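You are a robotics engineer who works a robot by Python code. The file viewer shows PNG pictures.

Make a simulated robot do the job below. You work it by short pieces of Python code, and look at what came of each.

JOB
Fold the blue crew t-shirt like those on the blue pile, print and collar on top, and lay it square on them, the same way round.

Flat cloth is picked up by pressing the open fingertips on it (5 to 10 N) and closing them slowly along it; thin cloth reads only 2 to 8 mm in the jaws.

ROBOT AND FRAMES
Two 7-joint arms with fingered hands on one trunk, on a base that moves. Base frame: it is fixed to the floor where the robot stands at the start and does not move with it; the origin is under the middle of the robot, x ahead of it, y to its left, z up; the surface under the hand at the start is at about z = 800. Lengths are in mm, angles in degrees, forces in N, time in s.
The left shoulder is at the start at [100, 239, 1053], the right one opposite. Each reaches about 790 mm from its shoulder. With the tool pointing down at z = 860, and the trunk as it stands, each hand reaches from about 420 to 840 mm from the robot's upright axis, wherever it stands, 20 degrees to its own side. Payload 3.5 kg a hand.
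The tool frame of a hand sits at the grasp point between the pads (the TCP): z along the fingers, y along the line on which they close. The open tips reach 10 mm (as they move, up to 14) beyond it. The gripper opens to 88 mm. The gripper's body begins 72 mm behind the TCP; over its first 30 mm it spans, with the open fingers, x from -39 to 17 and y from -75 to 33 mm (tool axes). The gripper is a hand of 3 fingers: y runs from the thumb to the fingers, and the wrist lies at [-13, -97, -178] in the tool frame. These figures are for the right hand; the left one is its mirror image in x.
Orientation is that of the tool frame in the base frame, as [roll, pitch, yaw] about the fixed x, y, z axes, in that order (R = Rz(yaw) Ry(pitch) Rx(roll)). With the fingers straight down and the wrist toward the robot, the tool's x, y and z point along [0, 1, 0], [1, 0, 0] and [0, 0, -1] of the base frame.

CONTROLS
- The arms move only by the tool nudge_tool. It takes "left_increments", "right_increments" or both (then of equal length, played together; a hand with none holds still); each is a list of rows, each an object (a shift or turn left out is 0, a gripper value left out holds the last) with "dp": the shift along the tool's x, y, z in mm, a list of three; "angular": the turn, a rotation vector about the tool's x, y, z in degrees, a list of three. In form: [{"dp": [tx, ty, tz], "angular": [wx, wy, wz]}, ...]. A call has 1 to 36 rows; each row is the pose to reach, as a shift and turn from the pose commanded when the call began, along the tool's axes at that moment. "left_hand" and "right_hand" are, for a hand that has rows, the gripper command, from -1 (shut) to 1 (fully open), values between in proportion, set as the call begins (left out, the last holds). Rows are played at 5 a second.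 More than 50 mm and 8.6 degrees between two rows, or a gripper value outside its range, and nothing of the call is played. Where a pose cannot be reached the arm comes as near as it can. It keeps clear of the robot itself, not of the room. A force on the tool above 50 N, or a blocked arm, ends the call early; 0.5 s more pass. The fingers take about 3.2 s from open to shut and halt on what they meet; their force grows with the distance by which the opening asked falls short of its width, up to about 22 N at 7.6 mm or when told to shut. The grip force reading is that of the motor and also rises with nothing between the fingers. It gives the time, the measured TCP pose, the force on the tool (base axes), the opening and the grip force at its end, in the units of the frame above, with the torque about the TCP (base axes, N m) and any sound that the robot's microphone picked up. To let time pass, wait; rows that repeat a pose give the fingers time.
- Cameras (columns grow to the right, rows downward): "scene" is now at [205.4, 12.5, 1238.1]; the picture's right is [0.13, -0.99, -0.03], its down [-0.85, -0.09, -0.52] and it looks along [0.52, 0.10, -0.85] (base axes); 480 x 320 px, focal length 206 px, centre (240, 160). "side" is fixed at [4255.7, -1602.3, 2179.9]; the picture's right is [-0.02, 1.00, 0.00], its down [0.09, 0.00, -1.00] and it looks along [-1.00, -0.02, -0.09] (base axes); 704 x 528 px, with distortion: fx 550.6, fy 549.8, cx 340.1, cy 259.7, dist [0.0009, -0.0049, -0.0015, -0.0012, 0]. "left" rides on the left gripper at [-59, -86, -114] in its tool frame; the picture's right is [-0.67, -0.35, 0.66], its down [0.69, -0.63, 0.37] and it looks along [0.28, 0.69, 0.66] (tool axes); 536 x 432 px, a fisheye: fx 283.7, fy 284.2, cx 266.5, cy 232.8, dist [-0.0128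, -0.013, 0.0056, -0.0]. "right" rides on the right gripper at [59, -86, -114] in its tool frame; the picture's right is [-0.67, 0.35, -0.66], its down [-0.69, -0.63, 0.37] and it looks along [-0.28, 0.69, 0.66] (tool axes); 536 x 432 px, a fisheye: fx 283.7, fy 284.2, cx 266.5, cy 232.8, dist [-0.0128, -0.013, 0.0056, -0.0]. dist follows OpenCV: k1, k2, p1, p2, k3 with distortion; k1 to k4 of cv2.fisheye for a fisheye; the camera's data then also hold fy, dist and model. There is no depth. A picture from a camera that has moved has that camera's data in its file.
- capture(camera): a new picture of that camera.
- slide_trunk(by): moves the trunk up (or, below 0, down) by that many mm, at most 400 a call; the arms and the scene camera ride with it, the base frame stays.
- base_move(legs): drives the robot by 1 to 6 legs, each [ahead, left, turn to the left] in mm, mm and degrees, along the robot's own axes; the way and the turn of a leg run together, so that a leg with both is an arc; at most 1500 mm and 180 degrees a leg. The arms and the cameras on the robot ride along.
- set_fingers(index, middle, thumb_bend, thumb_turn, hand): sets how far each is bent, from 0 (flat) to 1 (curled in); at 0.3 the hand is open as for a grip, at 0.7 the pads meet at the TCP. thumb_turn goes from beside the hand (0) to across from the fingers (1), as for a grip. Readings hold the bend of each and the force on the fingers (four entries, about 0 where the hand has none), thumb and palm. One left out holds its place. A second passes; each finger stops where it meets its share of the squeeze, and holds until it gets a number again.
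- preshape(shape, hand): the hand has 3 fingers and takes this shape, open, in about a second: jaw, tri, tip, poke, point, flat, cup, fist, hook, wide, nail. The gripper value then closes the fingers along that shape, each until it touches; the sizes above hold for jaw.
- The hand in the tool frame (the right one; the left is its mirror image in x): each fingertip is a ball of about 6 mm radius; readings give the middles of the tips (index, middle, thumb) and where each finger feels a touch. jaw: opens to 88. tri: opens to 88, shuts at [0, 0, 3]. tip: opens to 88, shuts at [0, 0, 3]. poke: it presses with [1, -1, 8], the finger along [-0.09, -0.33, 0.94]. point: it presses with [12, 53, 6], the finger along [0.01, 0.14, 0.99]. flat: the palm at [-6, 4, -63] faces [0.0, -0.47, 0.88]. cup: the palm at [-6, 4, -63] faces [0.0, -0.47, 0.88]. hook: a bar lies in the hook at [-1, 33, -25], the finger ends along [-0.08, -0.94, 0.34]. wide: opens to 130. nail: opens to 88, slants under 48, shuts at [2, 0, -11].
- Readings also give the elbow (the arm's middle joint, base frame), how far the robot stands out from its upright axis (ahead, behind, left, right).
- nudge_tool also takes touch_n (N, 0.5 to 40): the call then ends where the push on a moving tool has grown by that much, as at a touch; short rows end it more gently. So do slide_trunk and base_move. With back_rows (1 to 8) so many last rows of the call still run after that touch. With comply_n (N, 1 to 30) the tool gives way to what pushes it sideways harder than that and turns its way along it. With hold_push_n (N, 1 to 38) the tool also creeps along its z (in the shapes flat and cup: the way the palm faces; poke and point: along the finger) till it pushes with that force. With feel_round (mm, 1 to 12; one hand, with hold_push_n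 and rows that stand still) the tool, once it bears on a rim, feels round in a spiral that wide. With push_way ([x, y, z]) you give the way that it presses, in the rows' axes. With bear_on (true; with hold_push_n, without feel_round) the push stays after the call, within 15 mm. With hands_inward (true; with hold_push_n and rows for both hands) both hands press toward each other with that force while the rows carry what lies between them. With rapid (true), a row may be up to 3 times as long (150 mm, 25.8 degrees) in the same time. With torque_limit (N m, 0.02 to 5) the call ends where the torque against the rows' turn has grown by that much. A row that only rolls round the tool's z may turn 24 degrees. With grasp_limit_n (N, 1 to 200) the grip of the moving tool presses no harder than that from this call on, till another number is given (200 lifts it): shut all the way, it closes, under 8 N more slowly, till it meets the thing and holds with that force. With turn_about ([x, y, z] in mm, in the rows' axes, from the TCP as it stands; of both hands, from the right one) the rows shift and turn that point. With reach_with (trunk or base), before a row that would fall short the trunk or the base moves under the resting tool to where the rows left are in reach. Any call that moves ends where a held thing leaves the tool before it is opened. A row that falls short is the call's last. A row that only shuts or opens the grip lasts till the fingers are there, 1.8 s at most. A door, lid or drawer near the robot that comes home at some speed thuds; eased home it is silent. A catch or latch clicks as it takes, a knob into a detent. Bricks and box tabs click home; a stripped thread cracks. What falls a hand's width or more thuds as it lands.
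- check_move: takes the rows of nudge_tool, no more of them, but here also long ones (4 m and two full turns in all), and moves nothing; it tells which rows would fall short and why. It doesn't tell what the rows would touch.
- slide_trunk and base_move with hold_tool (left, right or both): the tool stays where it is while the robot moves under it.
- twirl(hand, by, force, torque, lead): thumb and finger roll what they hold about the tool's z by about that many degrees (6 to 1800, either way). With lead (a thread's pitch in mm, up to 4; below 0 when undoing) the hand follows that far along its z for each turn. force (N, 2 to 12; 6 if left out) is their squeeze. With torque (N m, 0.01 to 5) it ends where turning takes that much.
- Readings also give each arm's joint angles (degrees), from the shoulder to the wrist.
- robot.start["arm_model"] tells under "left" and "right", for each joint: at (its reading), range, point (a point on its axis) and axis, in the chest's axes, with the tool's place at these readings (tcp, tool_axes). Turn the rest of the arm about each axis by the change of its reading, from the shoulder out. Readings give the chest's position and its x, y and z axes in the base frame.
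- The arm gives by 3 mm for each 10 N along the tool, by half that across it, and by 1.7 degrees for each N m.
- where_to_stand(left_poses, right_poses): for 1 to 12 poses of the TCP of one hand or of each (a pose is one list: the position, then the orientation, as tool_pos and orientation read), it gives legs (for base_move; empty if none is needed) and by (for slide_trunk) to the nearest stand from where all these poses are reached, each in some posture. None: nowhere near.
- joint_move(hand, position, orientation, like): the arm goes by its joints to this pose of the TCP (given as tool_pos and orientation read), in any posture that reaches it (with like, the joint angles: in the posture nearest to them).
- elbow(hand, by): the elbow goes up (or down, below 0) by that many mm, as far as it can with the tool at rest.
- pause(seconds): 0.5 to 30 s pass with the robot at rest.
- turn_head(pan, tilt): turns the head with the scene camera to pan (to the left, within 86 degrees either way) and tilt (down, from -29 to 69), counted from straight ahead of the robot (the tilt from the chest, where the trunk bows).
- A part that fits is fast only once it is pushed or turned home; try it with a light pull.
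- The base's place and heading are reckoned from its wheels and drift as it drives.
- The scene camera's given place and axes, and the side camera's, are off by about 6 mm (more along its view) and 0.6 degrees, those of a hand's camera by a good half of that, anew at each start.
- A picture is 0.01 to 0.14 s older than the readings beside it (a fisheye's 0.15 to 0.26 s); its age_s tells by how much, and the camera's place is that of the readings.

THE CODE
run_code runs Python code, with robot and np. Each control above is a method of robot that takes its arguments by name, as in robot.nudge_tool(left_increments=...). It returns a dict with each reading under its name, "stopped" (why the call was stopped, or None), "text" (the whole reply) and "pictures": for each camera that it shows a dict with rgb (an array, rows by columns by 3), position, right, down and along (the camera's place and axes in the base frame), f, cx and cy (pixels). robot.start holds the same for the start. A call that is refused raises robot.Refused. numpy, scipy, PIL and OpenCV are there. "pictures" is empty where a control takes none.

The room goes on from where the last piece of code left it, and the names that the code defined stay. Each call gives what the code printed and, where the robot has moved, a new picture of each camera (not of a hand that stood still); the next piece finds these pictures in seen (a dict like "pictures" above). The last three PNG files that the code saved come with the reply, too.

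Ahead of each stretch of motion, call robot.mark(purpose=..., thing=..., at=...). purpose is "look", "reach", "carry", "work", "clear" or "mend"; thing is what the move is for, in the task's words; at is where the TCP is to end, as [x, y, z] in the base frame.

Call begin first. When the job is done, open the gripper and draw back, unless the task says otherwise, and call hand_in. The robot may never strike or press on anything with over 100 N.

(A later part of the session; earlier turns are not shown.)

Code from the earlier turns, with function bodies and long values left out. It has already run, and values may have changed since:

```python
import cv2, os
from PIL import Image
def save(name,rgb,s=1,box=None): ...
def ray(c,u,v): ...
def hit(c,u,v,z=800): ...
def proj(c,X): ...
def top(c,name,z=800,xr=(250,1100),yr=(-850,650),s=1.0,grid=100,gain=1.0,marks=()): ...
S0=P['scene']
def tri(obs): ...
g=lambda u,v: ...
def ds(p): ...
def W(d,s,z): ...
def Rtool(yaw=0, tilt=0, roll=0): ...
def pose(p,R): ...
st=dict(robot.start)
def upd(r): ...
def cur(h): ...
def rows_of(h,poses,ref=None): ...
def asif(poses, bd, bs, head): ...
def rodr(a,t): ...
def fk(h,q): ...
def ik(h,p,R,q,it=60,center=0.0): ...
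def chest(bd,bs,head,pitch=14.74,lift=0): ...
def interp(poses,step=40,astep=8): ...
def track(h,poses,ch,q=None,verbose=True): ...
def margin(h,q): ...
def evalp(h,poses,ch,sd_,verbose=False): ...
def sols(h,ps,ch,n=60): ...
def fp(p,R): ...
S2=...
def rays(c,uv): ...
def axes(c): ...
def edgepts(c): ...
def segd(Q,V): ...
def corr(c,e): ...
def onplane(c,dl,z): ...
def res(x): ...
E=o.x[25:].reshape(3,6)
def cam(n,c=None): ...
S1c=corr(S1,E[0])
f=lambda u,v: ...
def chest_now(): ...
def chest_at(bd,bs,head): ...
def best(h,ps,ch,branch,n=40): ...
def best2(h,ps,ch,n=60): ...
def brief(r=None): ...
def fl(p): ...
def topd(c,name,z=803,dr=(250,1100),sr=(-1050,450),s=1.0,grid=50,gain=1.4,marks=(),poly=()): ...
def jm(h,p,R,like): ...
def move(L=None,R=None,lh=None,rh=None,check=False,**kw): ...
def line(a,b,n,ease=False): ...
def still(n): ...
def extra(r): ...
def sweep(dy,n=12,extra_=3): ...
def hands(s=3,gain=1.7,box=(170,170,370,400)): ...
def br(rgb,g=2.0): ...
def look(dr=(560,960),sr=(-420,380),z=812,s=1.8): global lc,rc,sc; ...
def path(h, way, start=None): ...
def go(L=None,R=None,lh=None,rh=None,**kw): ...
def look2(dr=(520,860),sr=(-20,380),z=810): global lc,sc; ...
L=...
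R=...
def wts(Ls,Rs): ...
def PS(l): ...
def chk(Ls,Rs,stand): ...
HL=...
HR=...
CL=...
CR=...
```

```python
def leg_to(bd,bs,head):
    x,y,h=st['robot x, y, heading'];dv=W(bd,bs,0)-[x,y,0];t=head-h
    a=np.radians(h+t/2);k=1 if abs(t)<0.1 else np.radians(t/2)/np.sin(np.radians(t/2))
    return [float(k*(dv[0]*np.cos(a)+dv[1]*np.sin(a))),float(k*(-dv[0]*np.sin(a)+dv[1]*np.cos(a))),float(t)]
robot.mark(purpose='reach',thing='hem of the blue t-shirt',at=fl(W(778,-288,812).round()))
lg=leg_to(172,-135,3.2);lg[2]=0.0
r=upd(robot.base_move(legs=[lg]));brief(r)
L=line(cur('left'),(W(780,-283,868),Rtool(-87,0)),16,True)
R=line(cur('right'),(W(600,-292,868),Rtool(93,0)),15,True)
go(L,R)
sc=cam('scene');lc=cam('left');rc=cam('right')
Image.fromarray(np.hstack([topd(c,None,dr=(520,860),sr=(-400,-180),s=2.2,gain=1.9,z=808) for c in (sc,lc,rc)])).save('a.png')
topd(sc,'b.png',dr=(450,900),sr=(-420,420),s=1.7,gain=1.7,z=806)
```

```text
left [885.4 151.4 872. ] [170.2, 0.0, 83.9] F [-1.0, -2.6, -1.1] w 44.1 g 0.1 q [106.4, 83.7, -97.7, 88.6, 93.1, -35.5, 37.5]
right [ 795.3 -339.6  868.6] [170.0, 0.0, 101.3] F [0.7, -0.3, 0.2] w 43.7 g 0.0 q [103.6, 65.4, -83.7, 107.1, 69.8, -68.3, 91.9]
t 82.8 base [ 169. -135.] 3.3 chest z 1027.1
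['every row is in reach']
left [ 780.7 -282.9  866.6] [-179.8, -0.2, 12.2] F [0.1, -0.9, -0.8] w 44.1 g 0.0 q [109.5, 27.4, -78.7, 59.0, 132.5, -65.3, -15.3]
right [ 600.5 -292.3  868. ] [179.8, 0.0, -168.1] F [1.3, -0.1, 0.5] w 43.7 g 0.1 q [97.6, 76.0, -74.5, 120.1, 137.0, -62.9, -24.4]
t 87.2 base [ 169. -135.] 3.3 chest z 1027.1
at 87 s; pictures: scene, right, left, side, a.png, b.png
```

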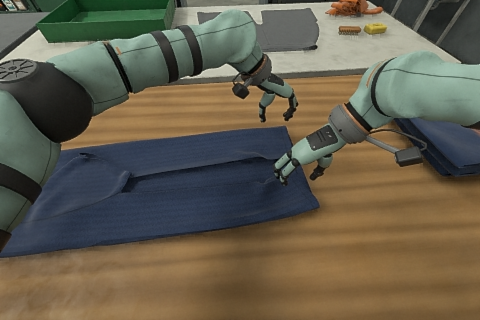

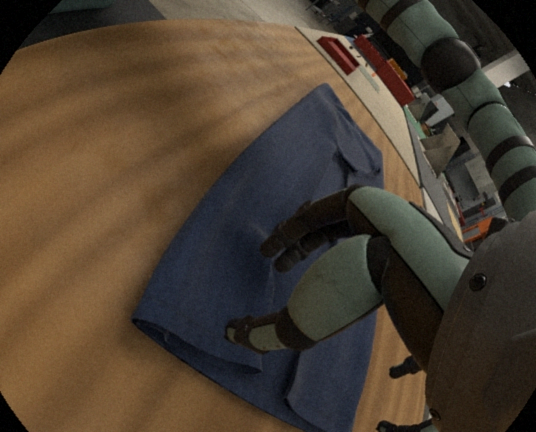

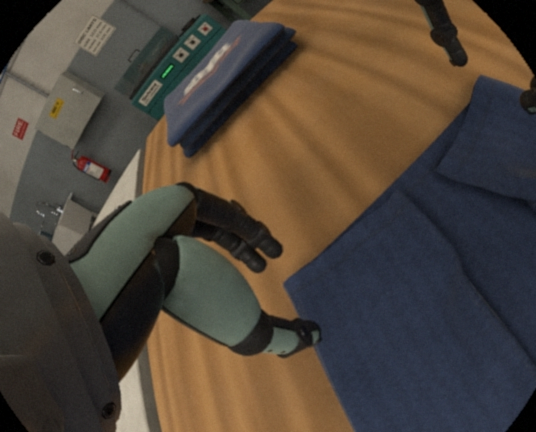

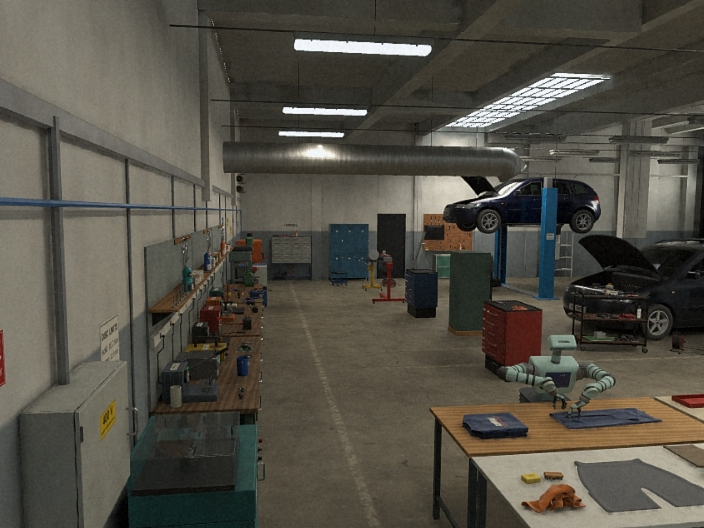

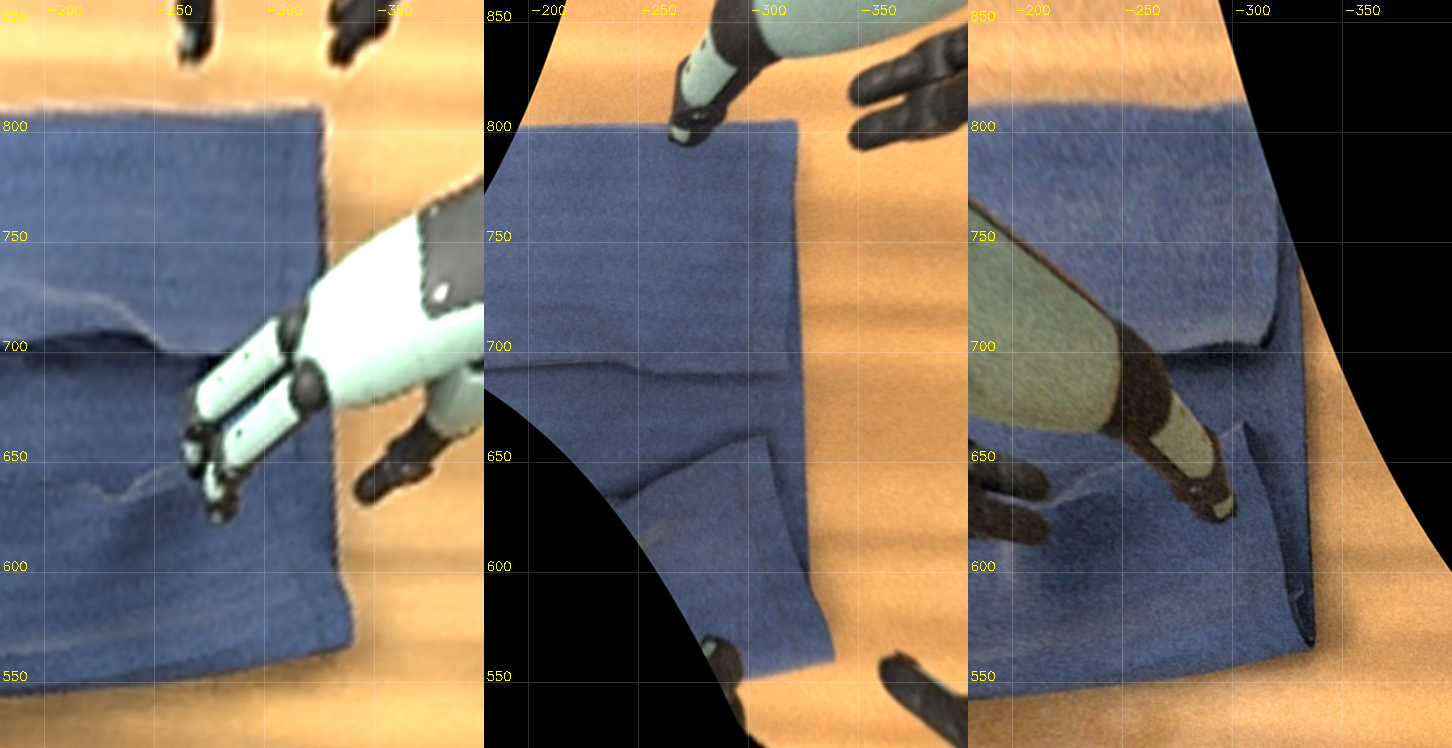

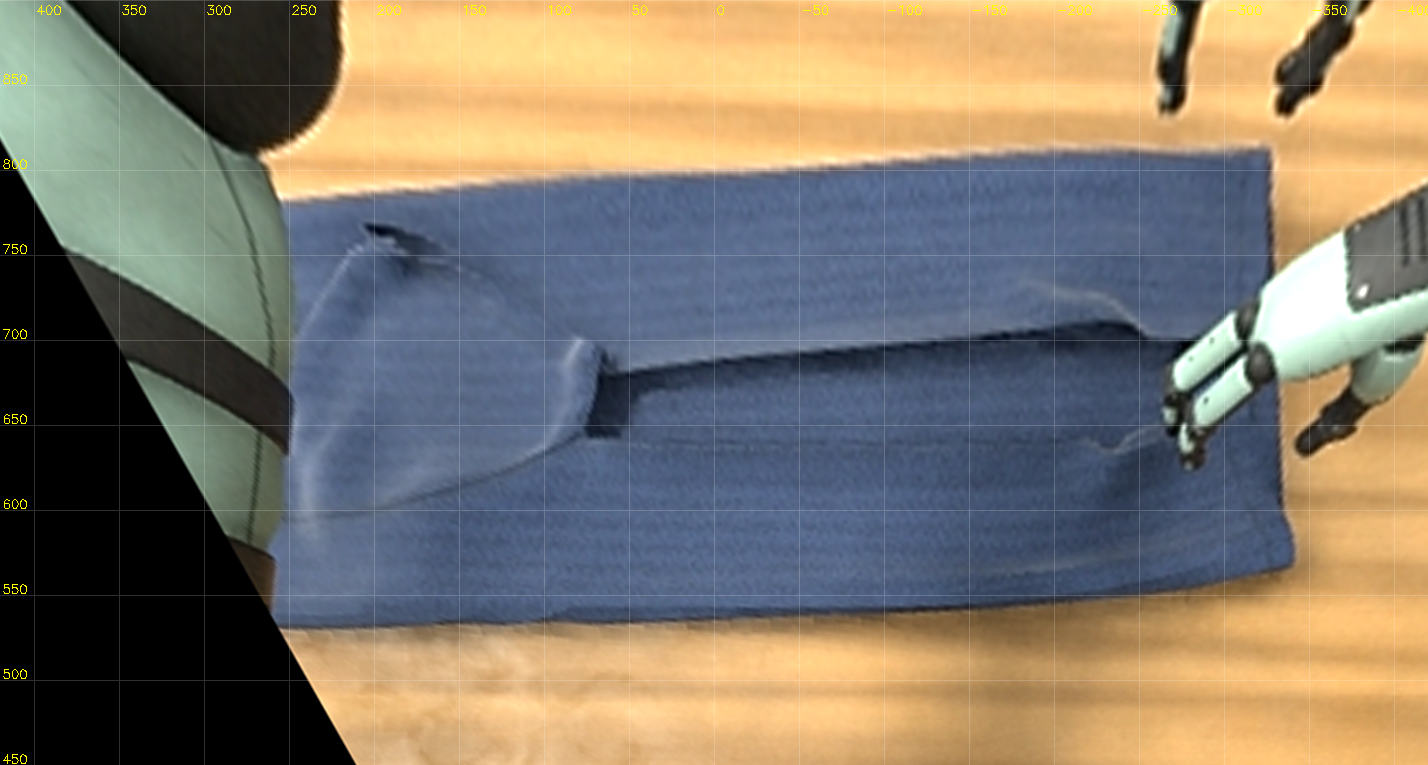

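```python
L=line(cur('left'),(W(772,-278,823),Rtool(-87,0)),4,True)
R=line(cur('right'),(W(597,-281,823),Rtool(93,0)),4,True)
if go(L,R,lh=0.18,rh=0.18):
    r=upd(robot.nudge_tool(left_increments=still(7),right_increments=still(7),hold_push_n=7));brief(r)
    if min(st['left_ft_force'][2],st['right_ft_force'][2])>3:
        r=upd(robot.nudge_tool(left_increments=sweep(-21,10,4),right_increments=sweep(28,10,4),left_hand=-1,right_hand=-1,hold_push_n=7));brief(r);extra(r)
hands(box=(190,180,420,410))
save('a.png',br(cam('scene')['rgb'],1.6),6,(200,90,400,250))
```

```text
['every row is in reach']
left [ 771.3 -278.4  823.4] [179.8, -0.1, 12.2] F [-0.2, -1.7, -0.6] w 52.6 g 0.0 q [105.2, 28.2, -80.8, 63.2, 128.3, -58.9, -16.6]
right [ 595.8 -281.2  822.5] [-179.8, -0.1, -167.7] F [0.8, -0.8, 0.2] w 52.3 g 0.0 q [92.7, 72.1, -76.7, 120.5, 128.2, -57.9, -24.3]
t 88.6 base [ 169. -135.] 3.3 chest z 1028.3
left [ 771.4 -278.2  813.1] [179.5, -0.1, 12.2] F [-0.2, -0.9, 8.5] w 50.3 g 0.1 q [103.9, 27.7, -80.5, 62.5, 127.5, -58.1, -17.6]
right [ 595.9 -280.6  813.6] [-179.8, 0.0, -167.7] F [2.0, -0.6, 5.4] w 51.9 g 0.0 q [91.4, 71.5, -77.0, 120.1, 126.8, -57.0, -24.9]
t 90.5 base [ 169. -135.] 3.3 chest z 1028.5
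left [ 769.5 -257.   814.9] [179.8, -0.1, 12.2] F [-2.6, -1.7, 8.9] w 0.0 g 21.9 q [103.2, 31.8, -80.4, 67.3, 126.9, -58.1, -16.8]
right [ 594.4 -252.9  813.5] [-179.7, 0.0, -167.7] F [-0.2, -1.8, 6.9] w 0.0 g 22.3 q [93.4, 67.0, -77.9, 120.0, 122.7, -55.8, -19.2]
t 93.9 base [ 169. -135.] 3.3 chest z 1028.5
left_mean force: [-2.01, -2.43, 8.21]
left_finger forces: [0.1, 0.1, 0.1, 0.1, 0.1, 0.0]
left_fingertips: [[-6.0, 2.8, 3.4], [11.6, 3.2, 2.8], [1.9, -14.1, 3.2]]
right_mean force: [0.39, -0.97, 7.0]
right_finger forces: [0.0, 0.0, 0.1, 0.0, 0.0, 0.0]
right_fingertips: [[5.1, -1.5, 2.6], [-11.5, 0.8, 3.1], [-0.7, -15.6, 3.2]]
left joints allow a turn about the tool's z of: [30.0, -100.0]
right joints allow a turn about the tool's z of: [110.0, -80.0]
at 94 s; pictures: scene, right, left, side, h.png, a.png
```

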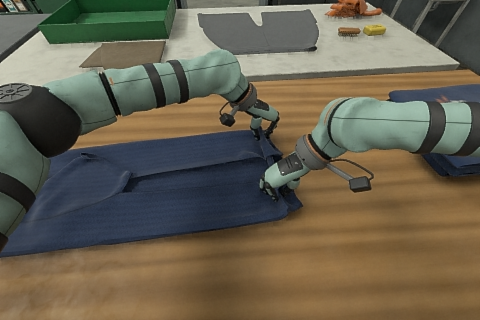

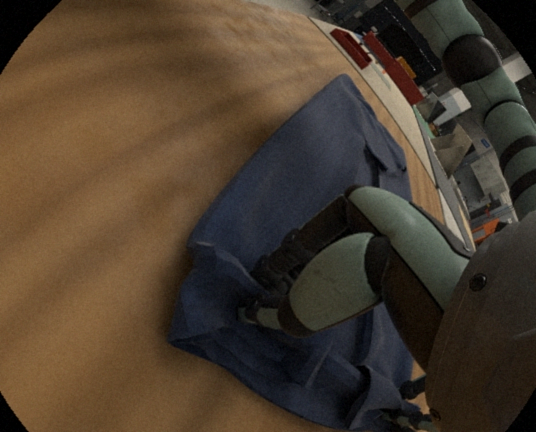

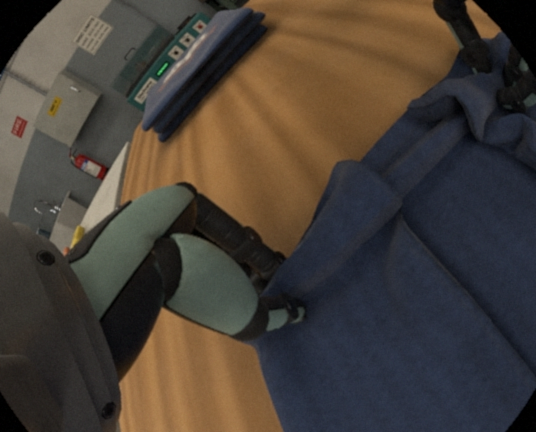

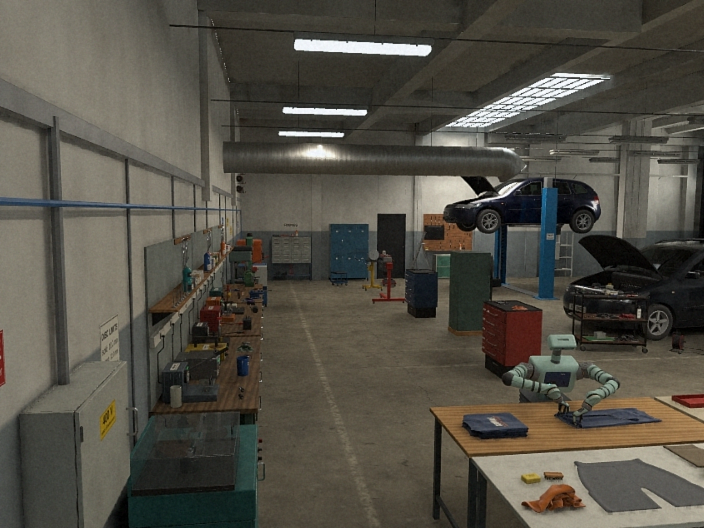

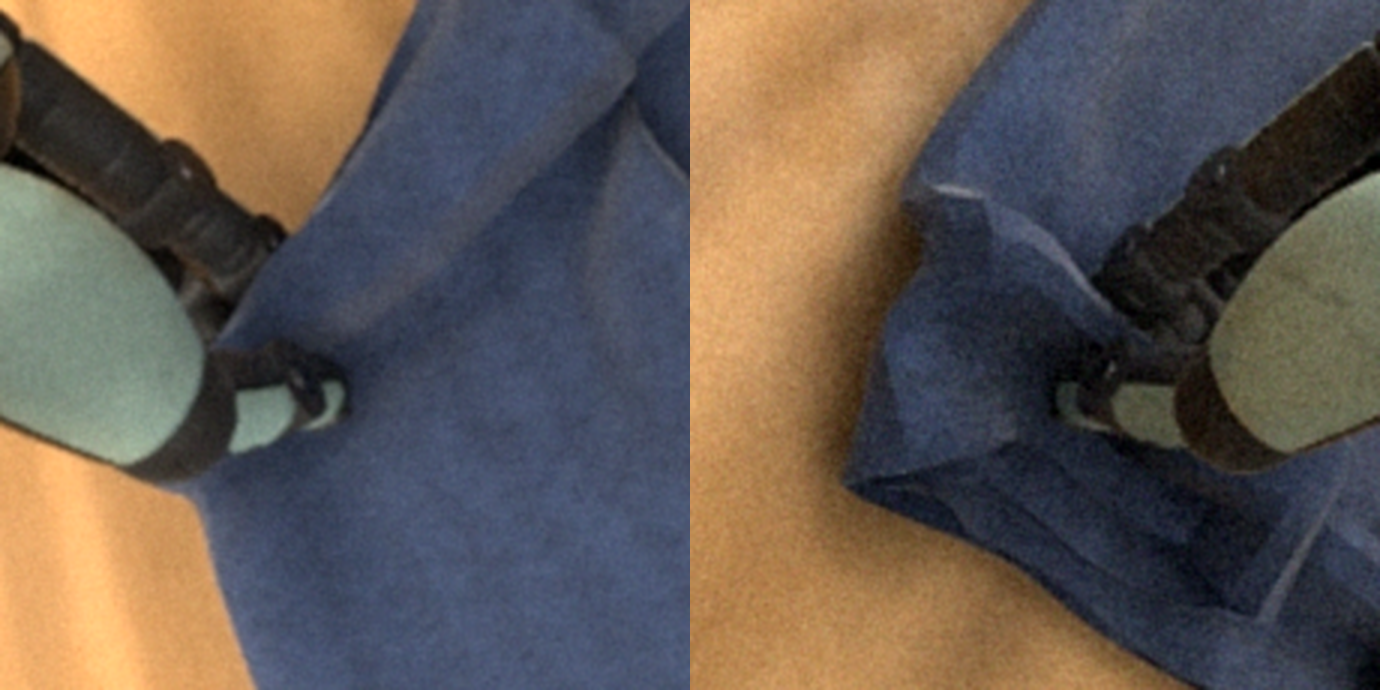

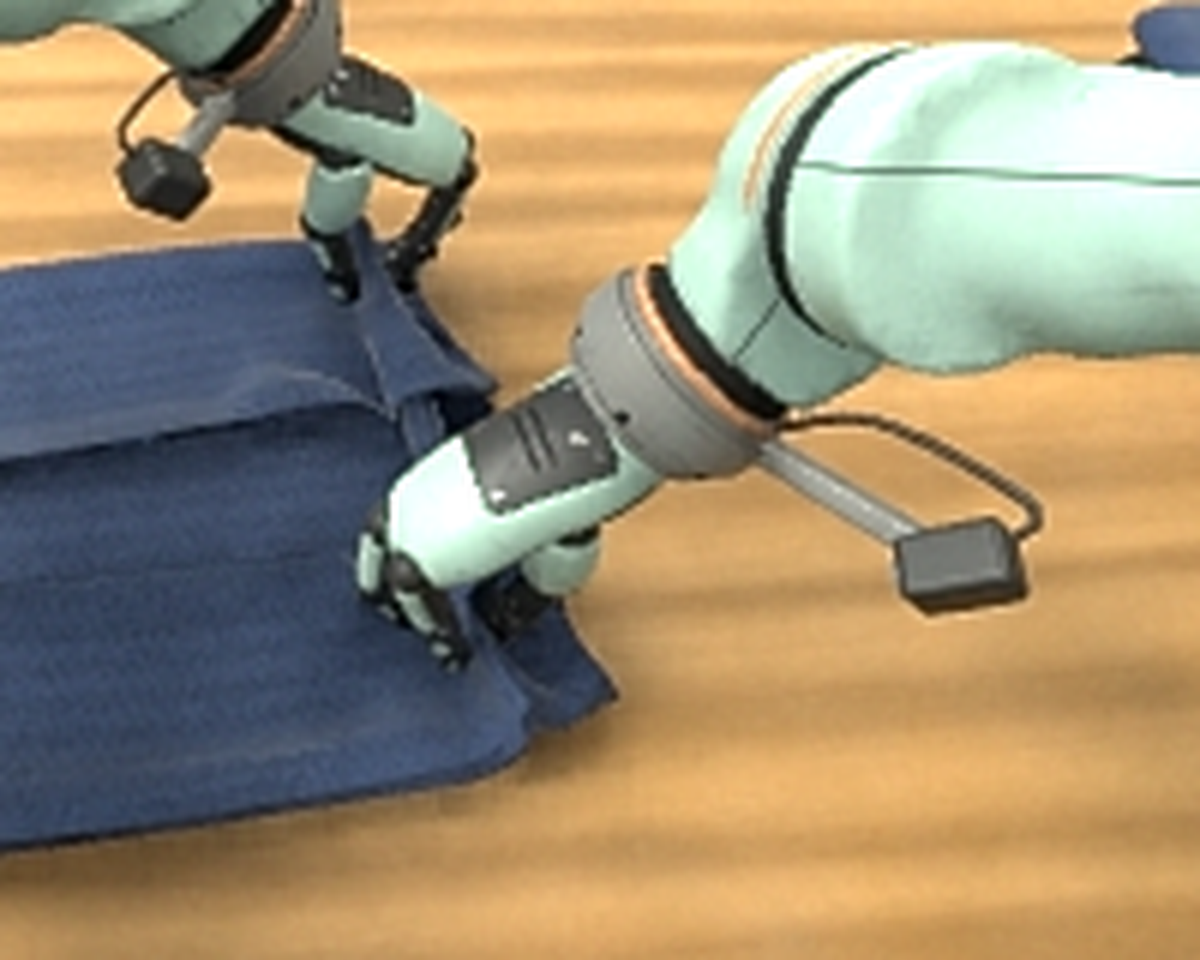

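```python
robot.mark(purpose='work',thing='fold the hem of the blue t-shirt up to its collar',at=fl(W(741,283,840).round()))
pl0=ds(cur('left')[0]);pr0=ds(cur('right')[0])
n=12;L=[];R=[]
for k in range(1,n+1):
    t=k/n;t=0.4*t+0.6*(3*t*t-2*t**3);a=np.radians(62)*t
    x=271*(1-np.cos(a))+14*t;h=271*np.sin(a)*(1-0.05*t)
    L.append((W(pl0[0]-0.0525*x,pl0[1]+x,814+h),Rtool(-87,0)))
    R.append((W(pr0[0]-0.0525*x,pr0[1]+x,814+h),Rtool(93,0)))
go(L,R)
def look3():
    global sc,lc,rc
    sc=cam('scene');lc=cam('left');rc=cam('right')
    save('a.png',br(sc['rgb'],1.6),3)
    save('b.png',br(robot.capture(camera='side')['pictures']['side']['rgb'],1.7),6,(450,340,690,450))
    Image.fromarray(np.hstack([cv2.resize(br(lc['rgb'],1.8),None,fx=1.5,fy=1.5),cv2.resize(br(rc['rgb'],1.8),None,fx=1.5,fy=1.5)])).save('c.png')
look3()
```

```text
['every row is in reach']
left [ 763.6  -99.5 1037.6] [-179.8, 0.3, 11.8] F [-1.0, -2.4, -1.0] w 0.0 g 21.5 q [118.9, 59.6, -73.1, 77.4, 153.3, -88.4, -9.3]
right [ 586.5  -94.7 1038.9] [-180.0, 0.1, -167.7] F [0.4, 0.0, 0.2] w 0.0 g 22.0 q [128.7, 46.2, -72.1, 101.0, 145.7, -70.8, 4.8]
t 97.7 base [ 169. -135.] 3.3 chest z 1025.7
at 99 s; pictures: scene, right, left, side, a.png, b.png, c.png
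```

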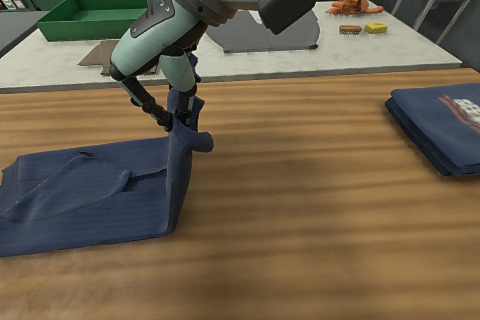

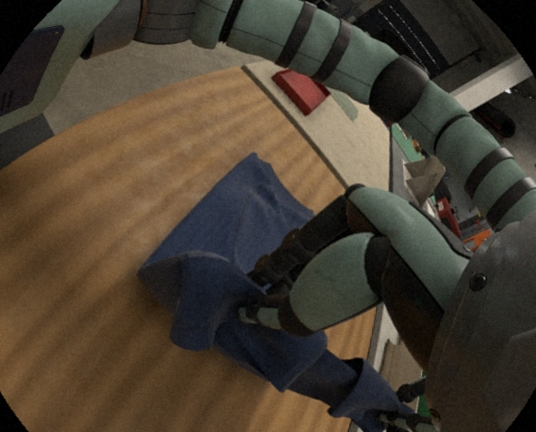

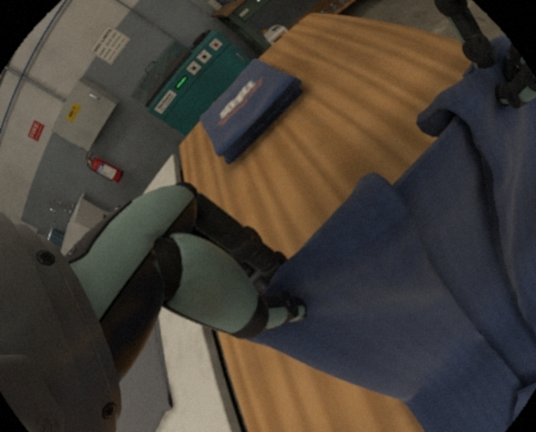

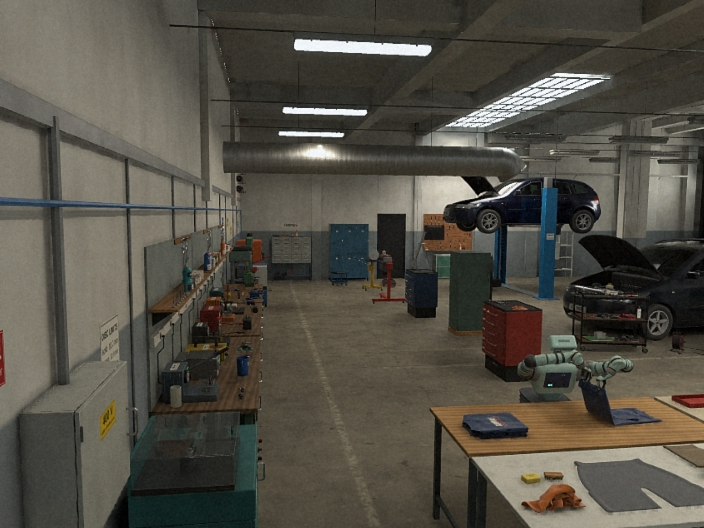

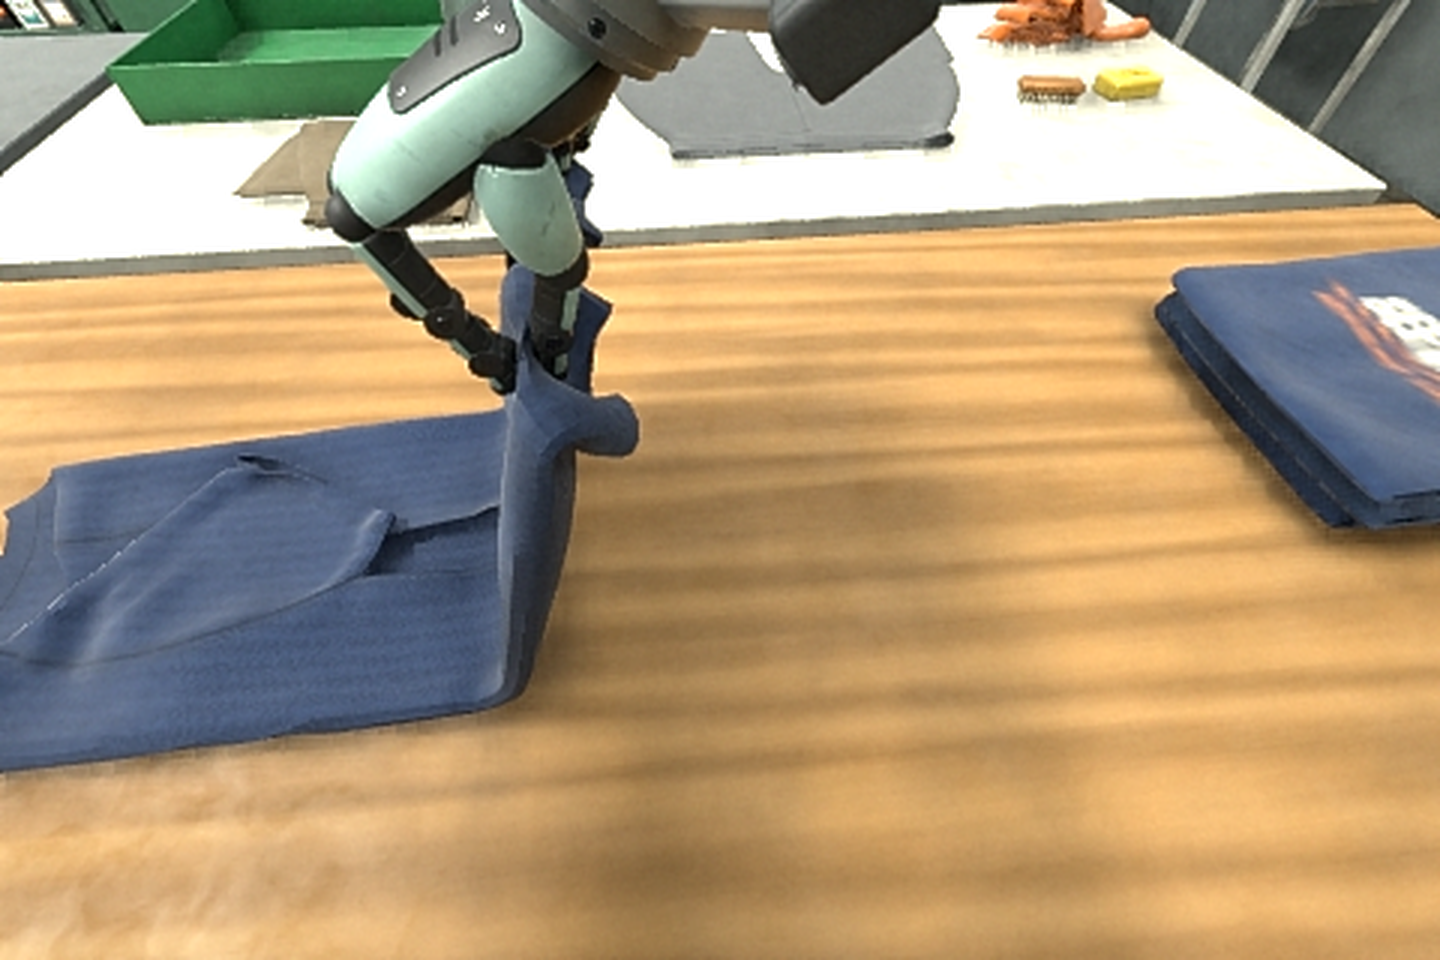

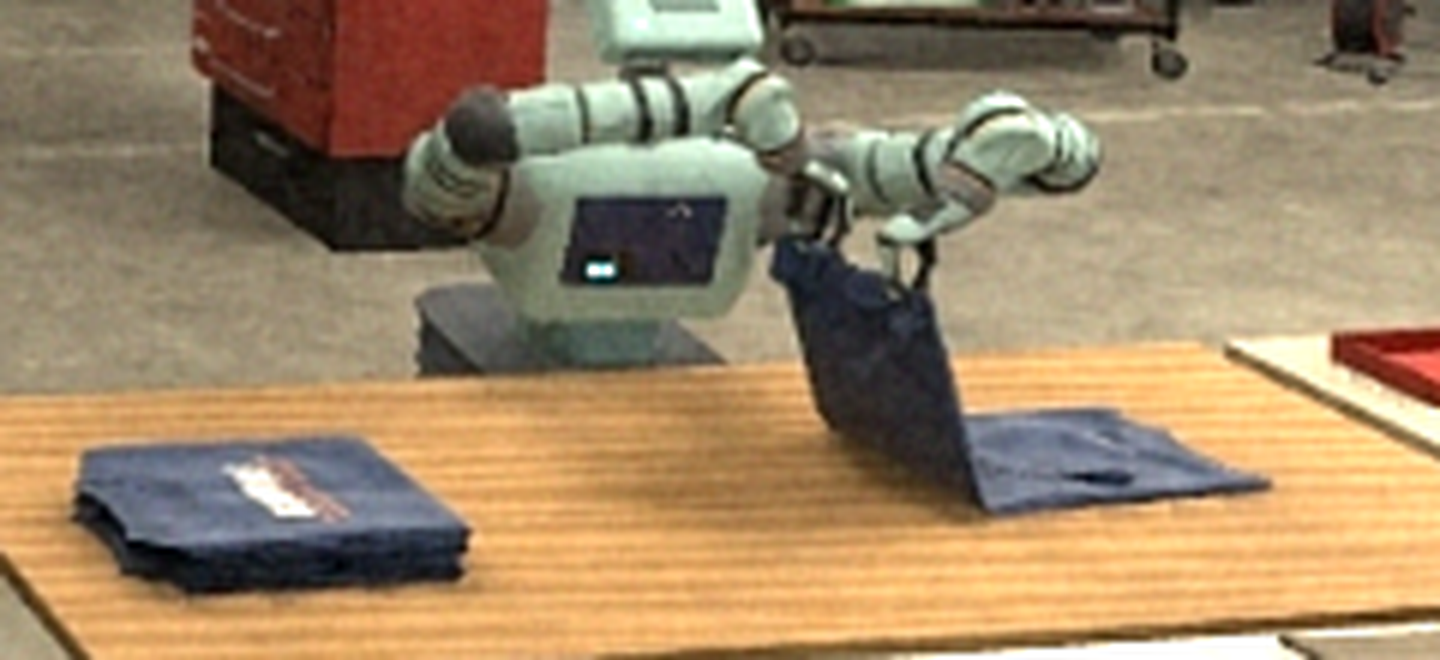

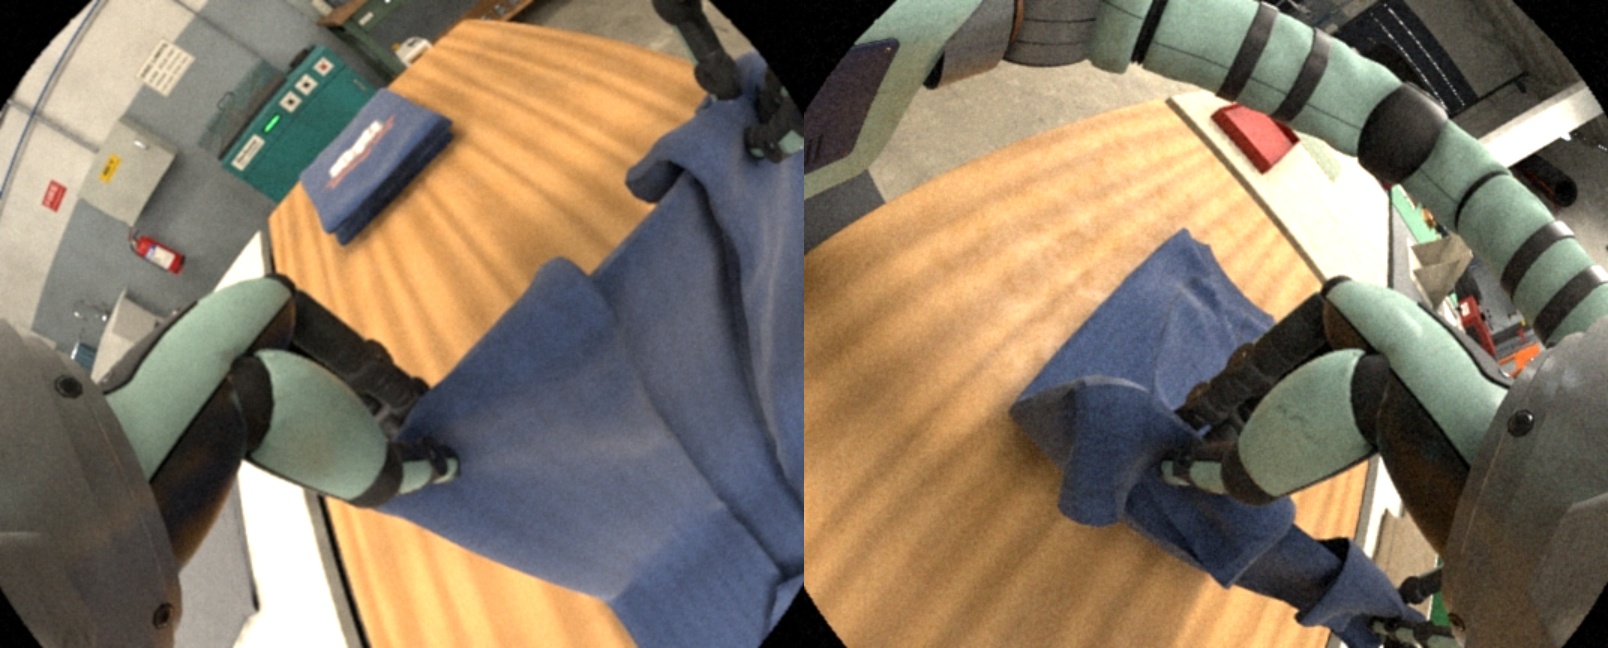

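```python
x,y,h=st['robot x, y, heading'];b=ds([x,y,0])
lg=leg_to(b[0]-12,b[1]+235,h)
r=upd(robot.base_move(legs=[lg]));brief(r)
pl=ds(cur('left')[0]);pr=ds(cur('right')[0])
n=9;L=[];R=[]
for k in range(1,n+1):
    t=k/n;t=0.4*t+0.6*(3*t*t-2*t**3)
    u=0.45*t+0.55*np.sin(np.pi/2*t)
    x=(505-(pl[1]-pl0[1]))*u;hh=(pl[2]-875)*(1-t)
    xl=pl[1]+x;xr=pr[1]+(505-(pr[1]-pr0[1]))*u
    L.append((W(pl[0]+(pl0[0]-0.0525*505-pl[0])*u,xl,875+hh),Rtool(-87,8*t)))
    R.append((W(pr[0]+(pr0[0]-0.0525*505-pr[0])*u,xr,875+hh),Rtool(93,0)))
go(L,R)
look3()
topd(sc,'a.png',dr=(450,900),sr=(-120,480),s=2.2,gain=1.7,z=812)
```

```text
left [ 749.1  132.7 1037.9] [-179.8, 0.3, 11.8] F [-1.9, -0.6, -1.8] w 0.0 g 22.3 q [118.9, 59.7, -73.1, 77.5, 153.2, -88.4, -9.2]
right [ 571.9  137.  1039.1] [-180.0, 0.1, -167.7] F [0.7, -0.3, 0.0] w 0.0 g 21.9 q [128.7, 46.4, -72.1, 101.2, 145.7, -70.8, 4.8]
t 100.9 base [157.  98.] 3.5 chest z 1025.7
['every row is in reach']
left [742.8 248.4 874.6] [172.3, -0.1, 11.9] F [-0.4, -3.0, -0.4] w 0.0 g 22.2 q [88.0, 77.4, -66.6, 93.0, 149.2, -68.7, -38.0]
right [567.6 252.5 874.9] [179.9, 0.0, -167.7] F [-0.2, -0.6, 1.6] w 0.0 g 21.9 q [119.9, 22.5, -83.8, 94.2, 118.0, -49.9, 8.3]
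t 103.4 base [157.  98.] 3.4 chest z 1026.4
at 104 s; pictures: scene, right, left, side, b.png, c.png, a.png
```

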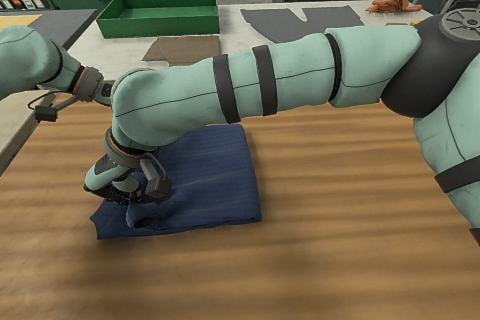

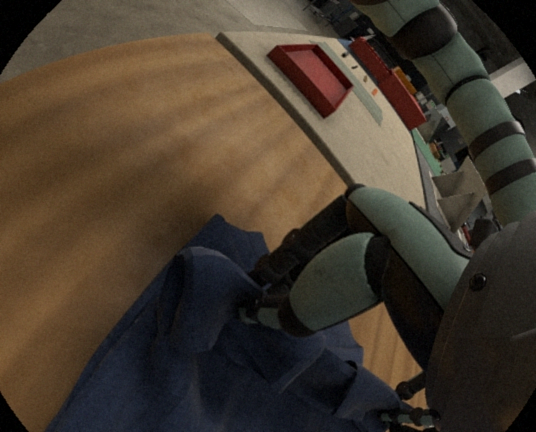

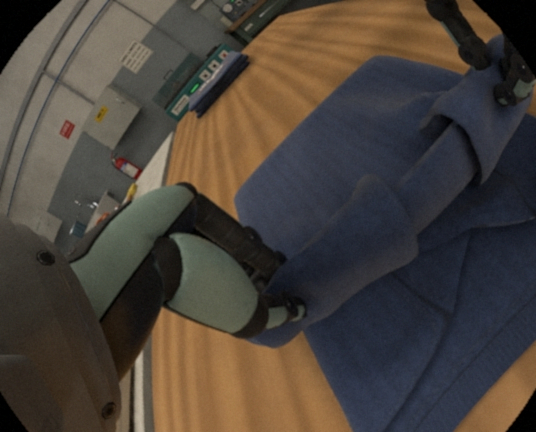

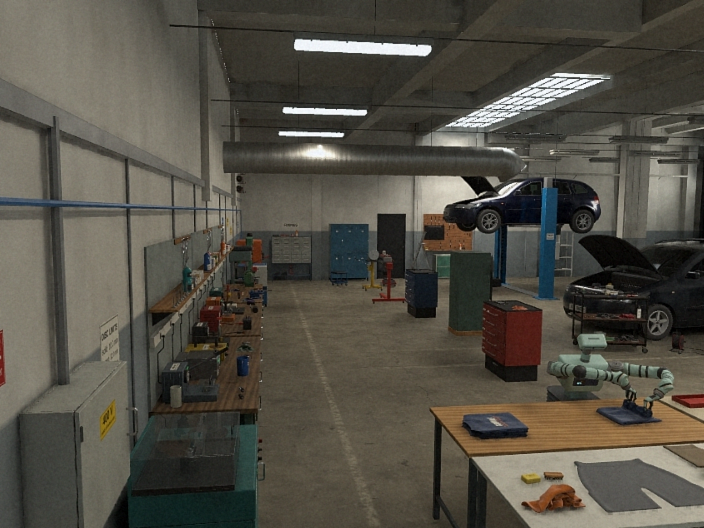

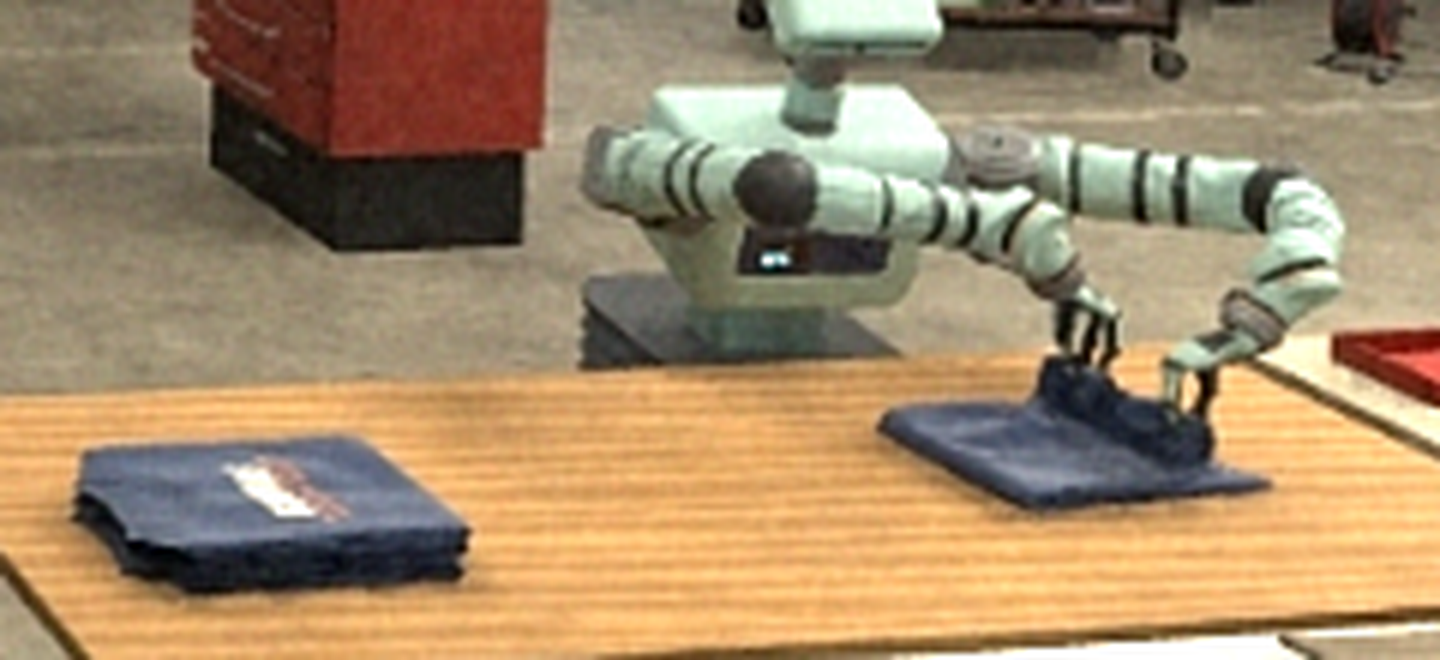

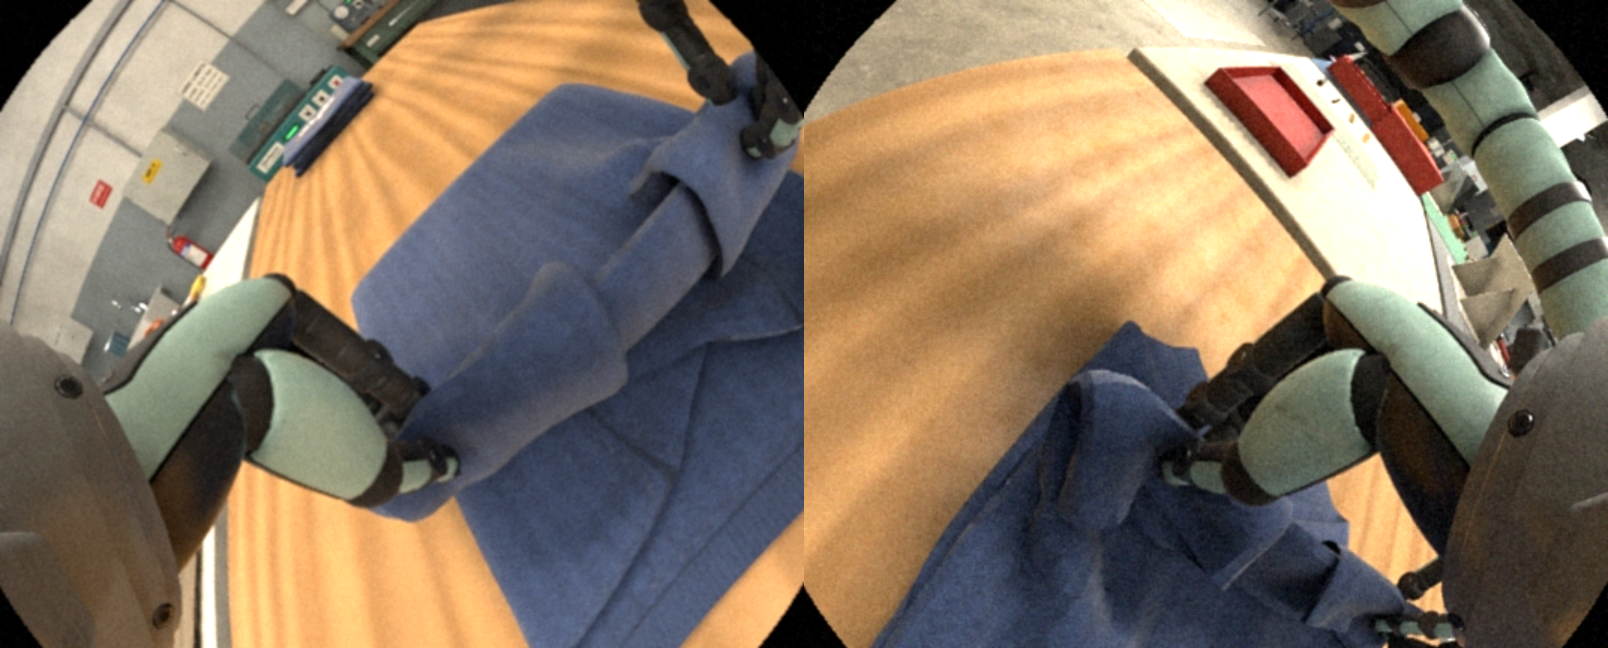

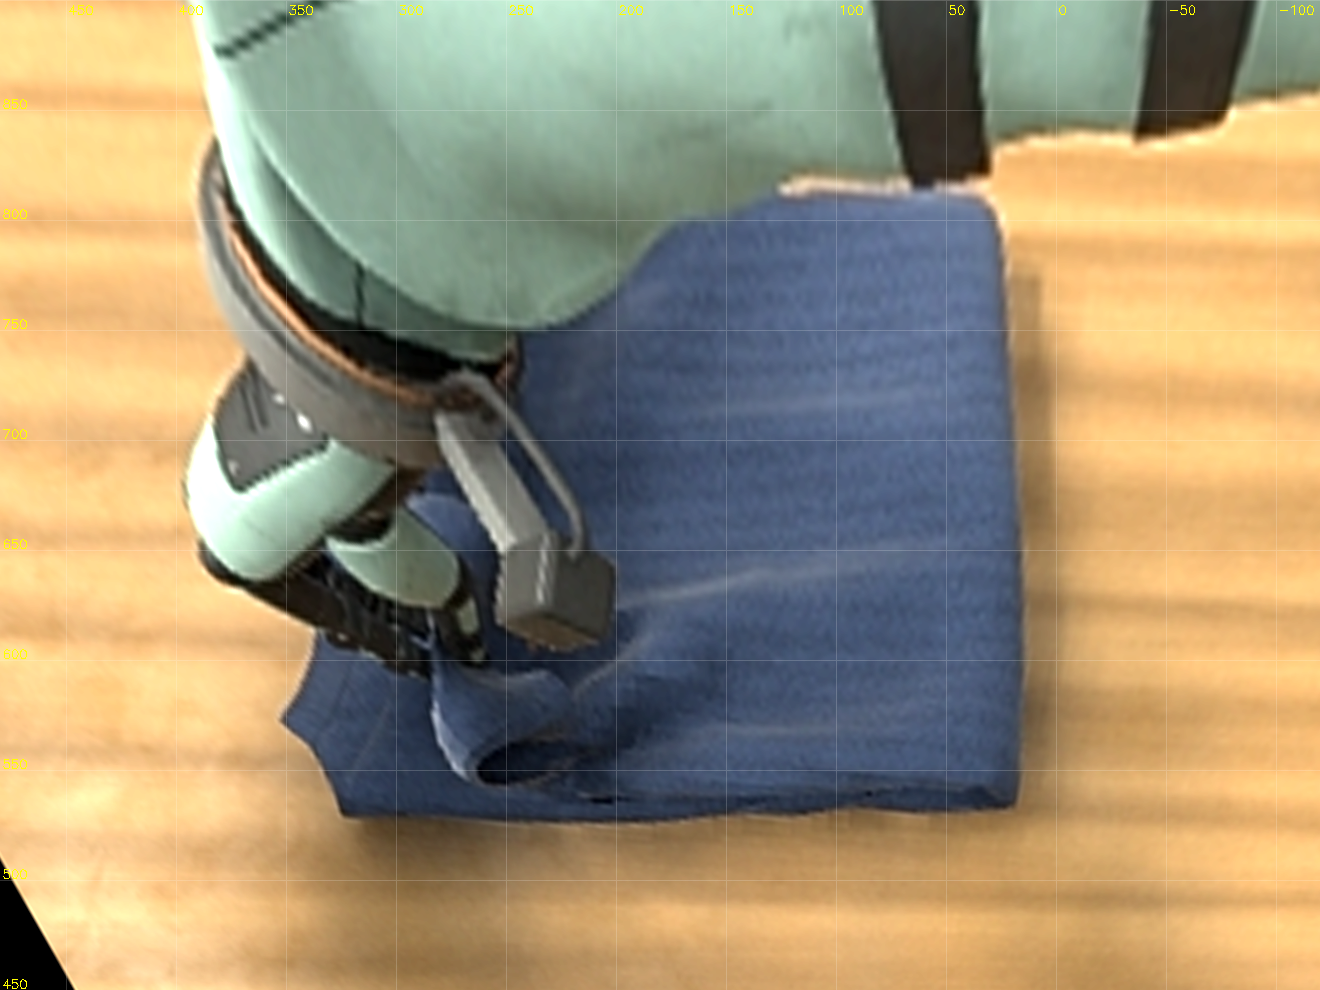

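```python
L=path('left',[(742.5,254,843,-87,3,3),(742.5,255,840,-87,0,1),(742,258,840,-87,-4,2),(741,275,843,-87,-11,3),(736,368,845,-87,-14,8),(735,378,858,-87,-14,1),(736,365,890,-87,-8,2)])
R=path('right',[(568,256,843,93,0,3),(568,257,840,93,2,1),(568,260,840,93,5,2),(567,277,843,93,11,3),(562,366,844,93,14,8),(561,374,857,93,14,1),(562,360,890,93,8,2)])
rr=move(L,R,check=True)
if 'every row' in rr['text']:
    move(L[:3],R[:3]);move(L[3:],R[3:],lh=0.0,rh=0.0)
    look3()
    topd(sc,'a.png',dr=(450,900),sr=(-120,480),s=2.2,gain=1.7,z=812)
```

```text
['every row is in reach']
left [742.4 254.2 842.9] [176.5, -0.1, 12.3] F [0.8, -1.5, -0.4] w 0.0 g 22.2 q [86.8, 76.1, -68.6, 93.3, 143.8, -67.6, -36.6]
right [568.6 255.7 843.1] [180.0, 0.0, -168.1] F [-0.5, -1.1, 1.1] w 0.0 g 21.7 q [117.2, 20.6, -86.0, 93.5, 113.2, -47.1, 8.9]
t 104.7 base [157.  98.] 3.4 chest z 1026.3
left [736.2 364.8 890.4] [-171.8, -0.1, 12.1] F [-1.7, -2.0, -0.8] w 44.1 g 0.0 q [94.5, 86.5, -72.3, 89.9, 150.4, -87.4, -34.3]
right [562.  361.2 889.7] [172.0, 0.0, -168.1] F [0.8, -0.6, -0.3] w 44.1 g 0.0 q [120.3, 6.1, -79.0, 75.5, 116.5, -46.4, 5.3]
t 108.8 base [157.  98.] 3.4 chest z 1025.5
at 109 s; pictures: scene, right, left, side, b.png, c.png, a.png
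```

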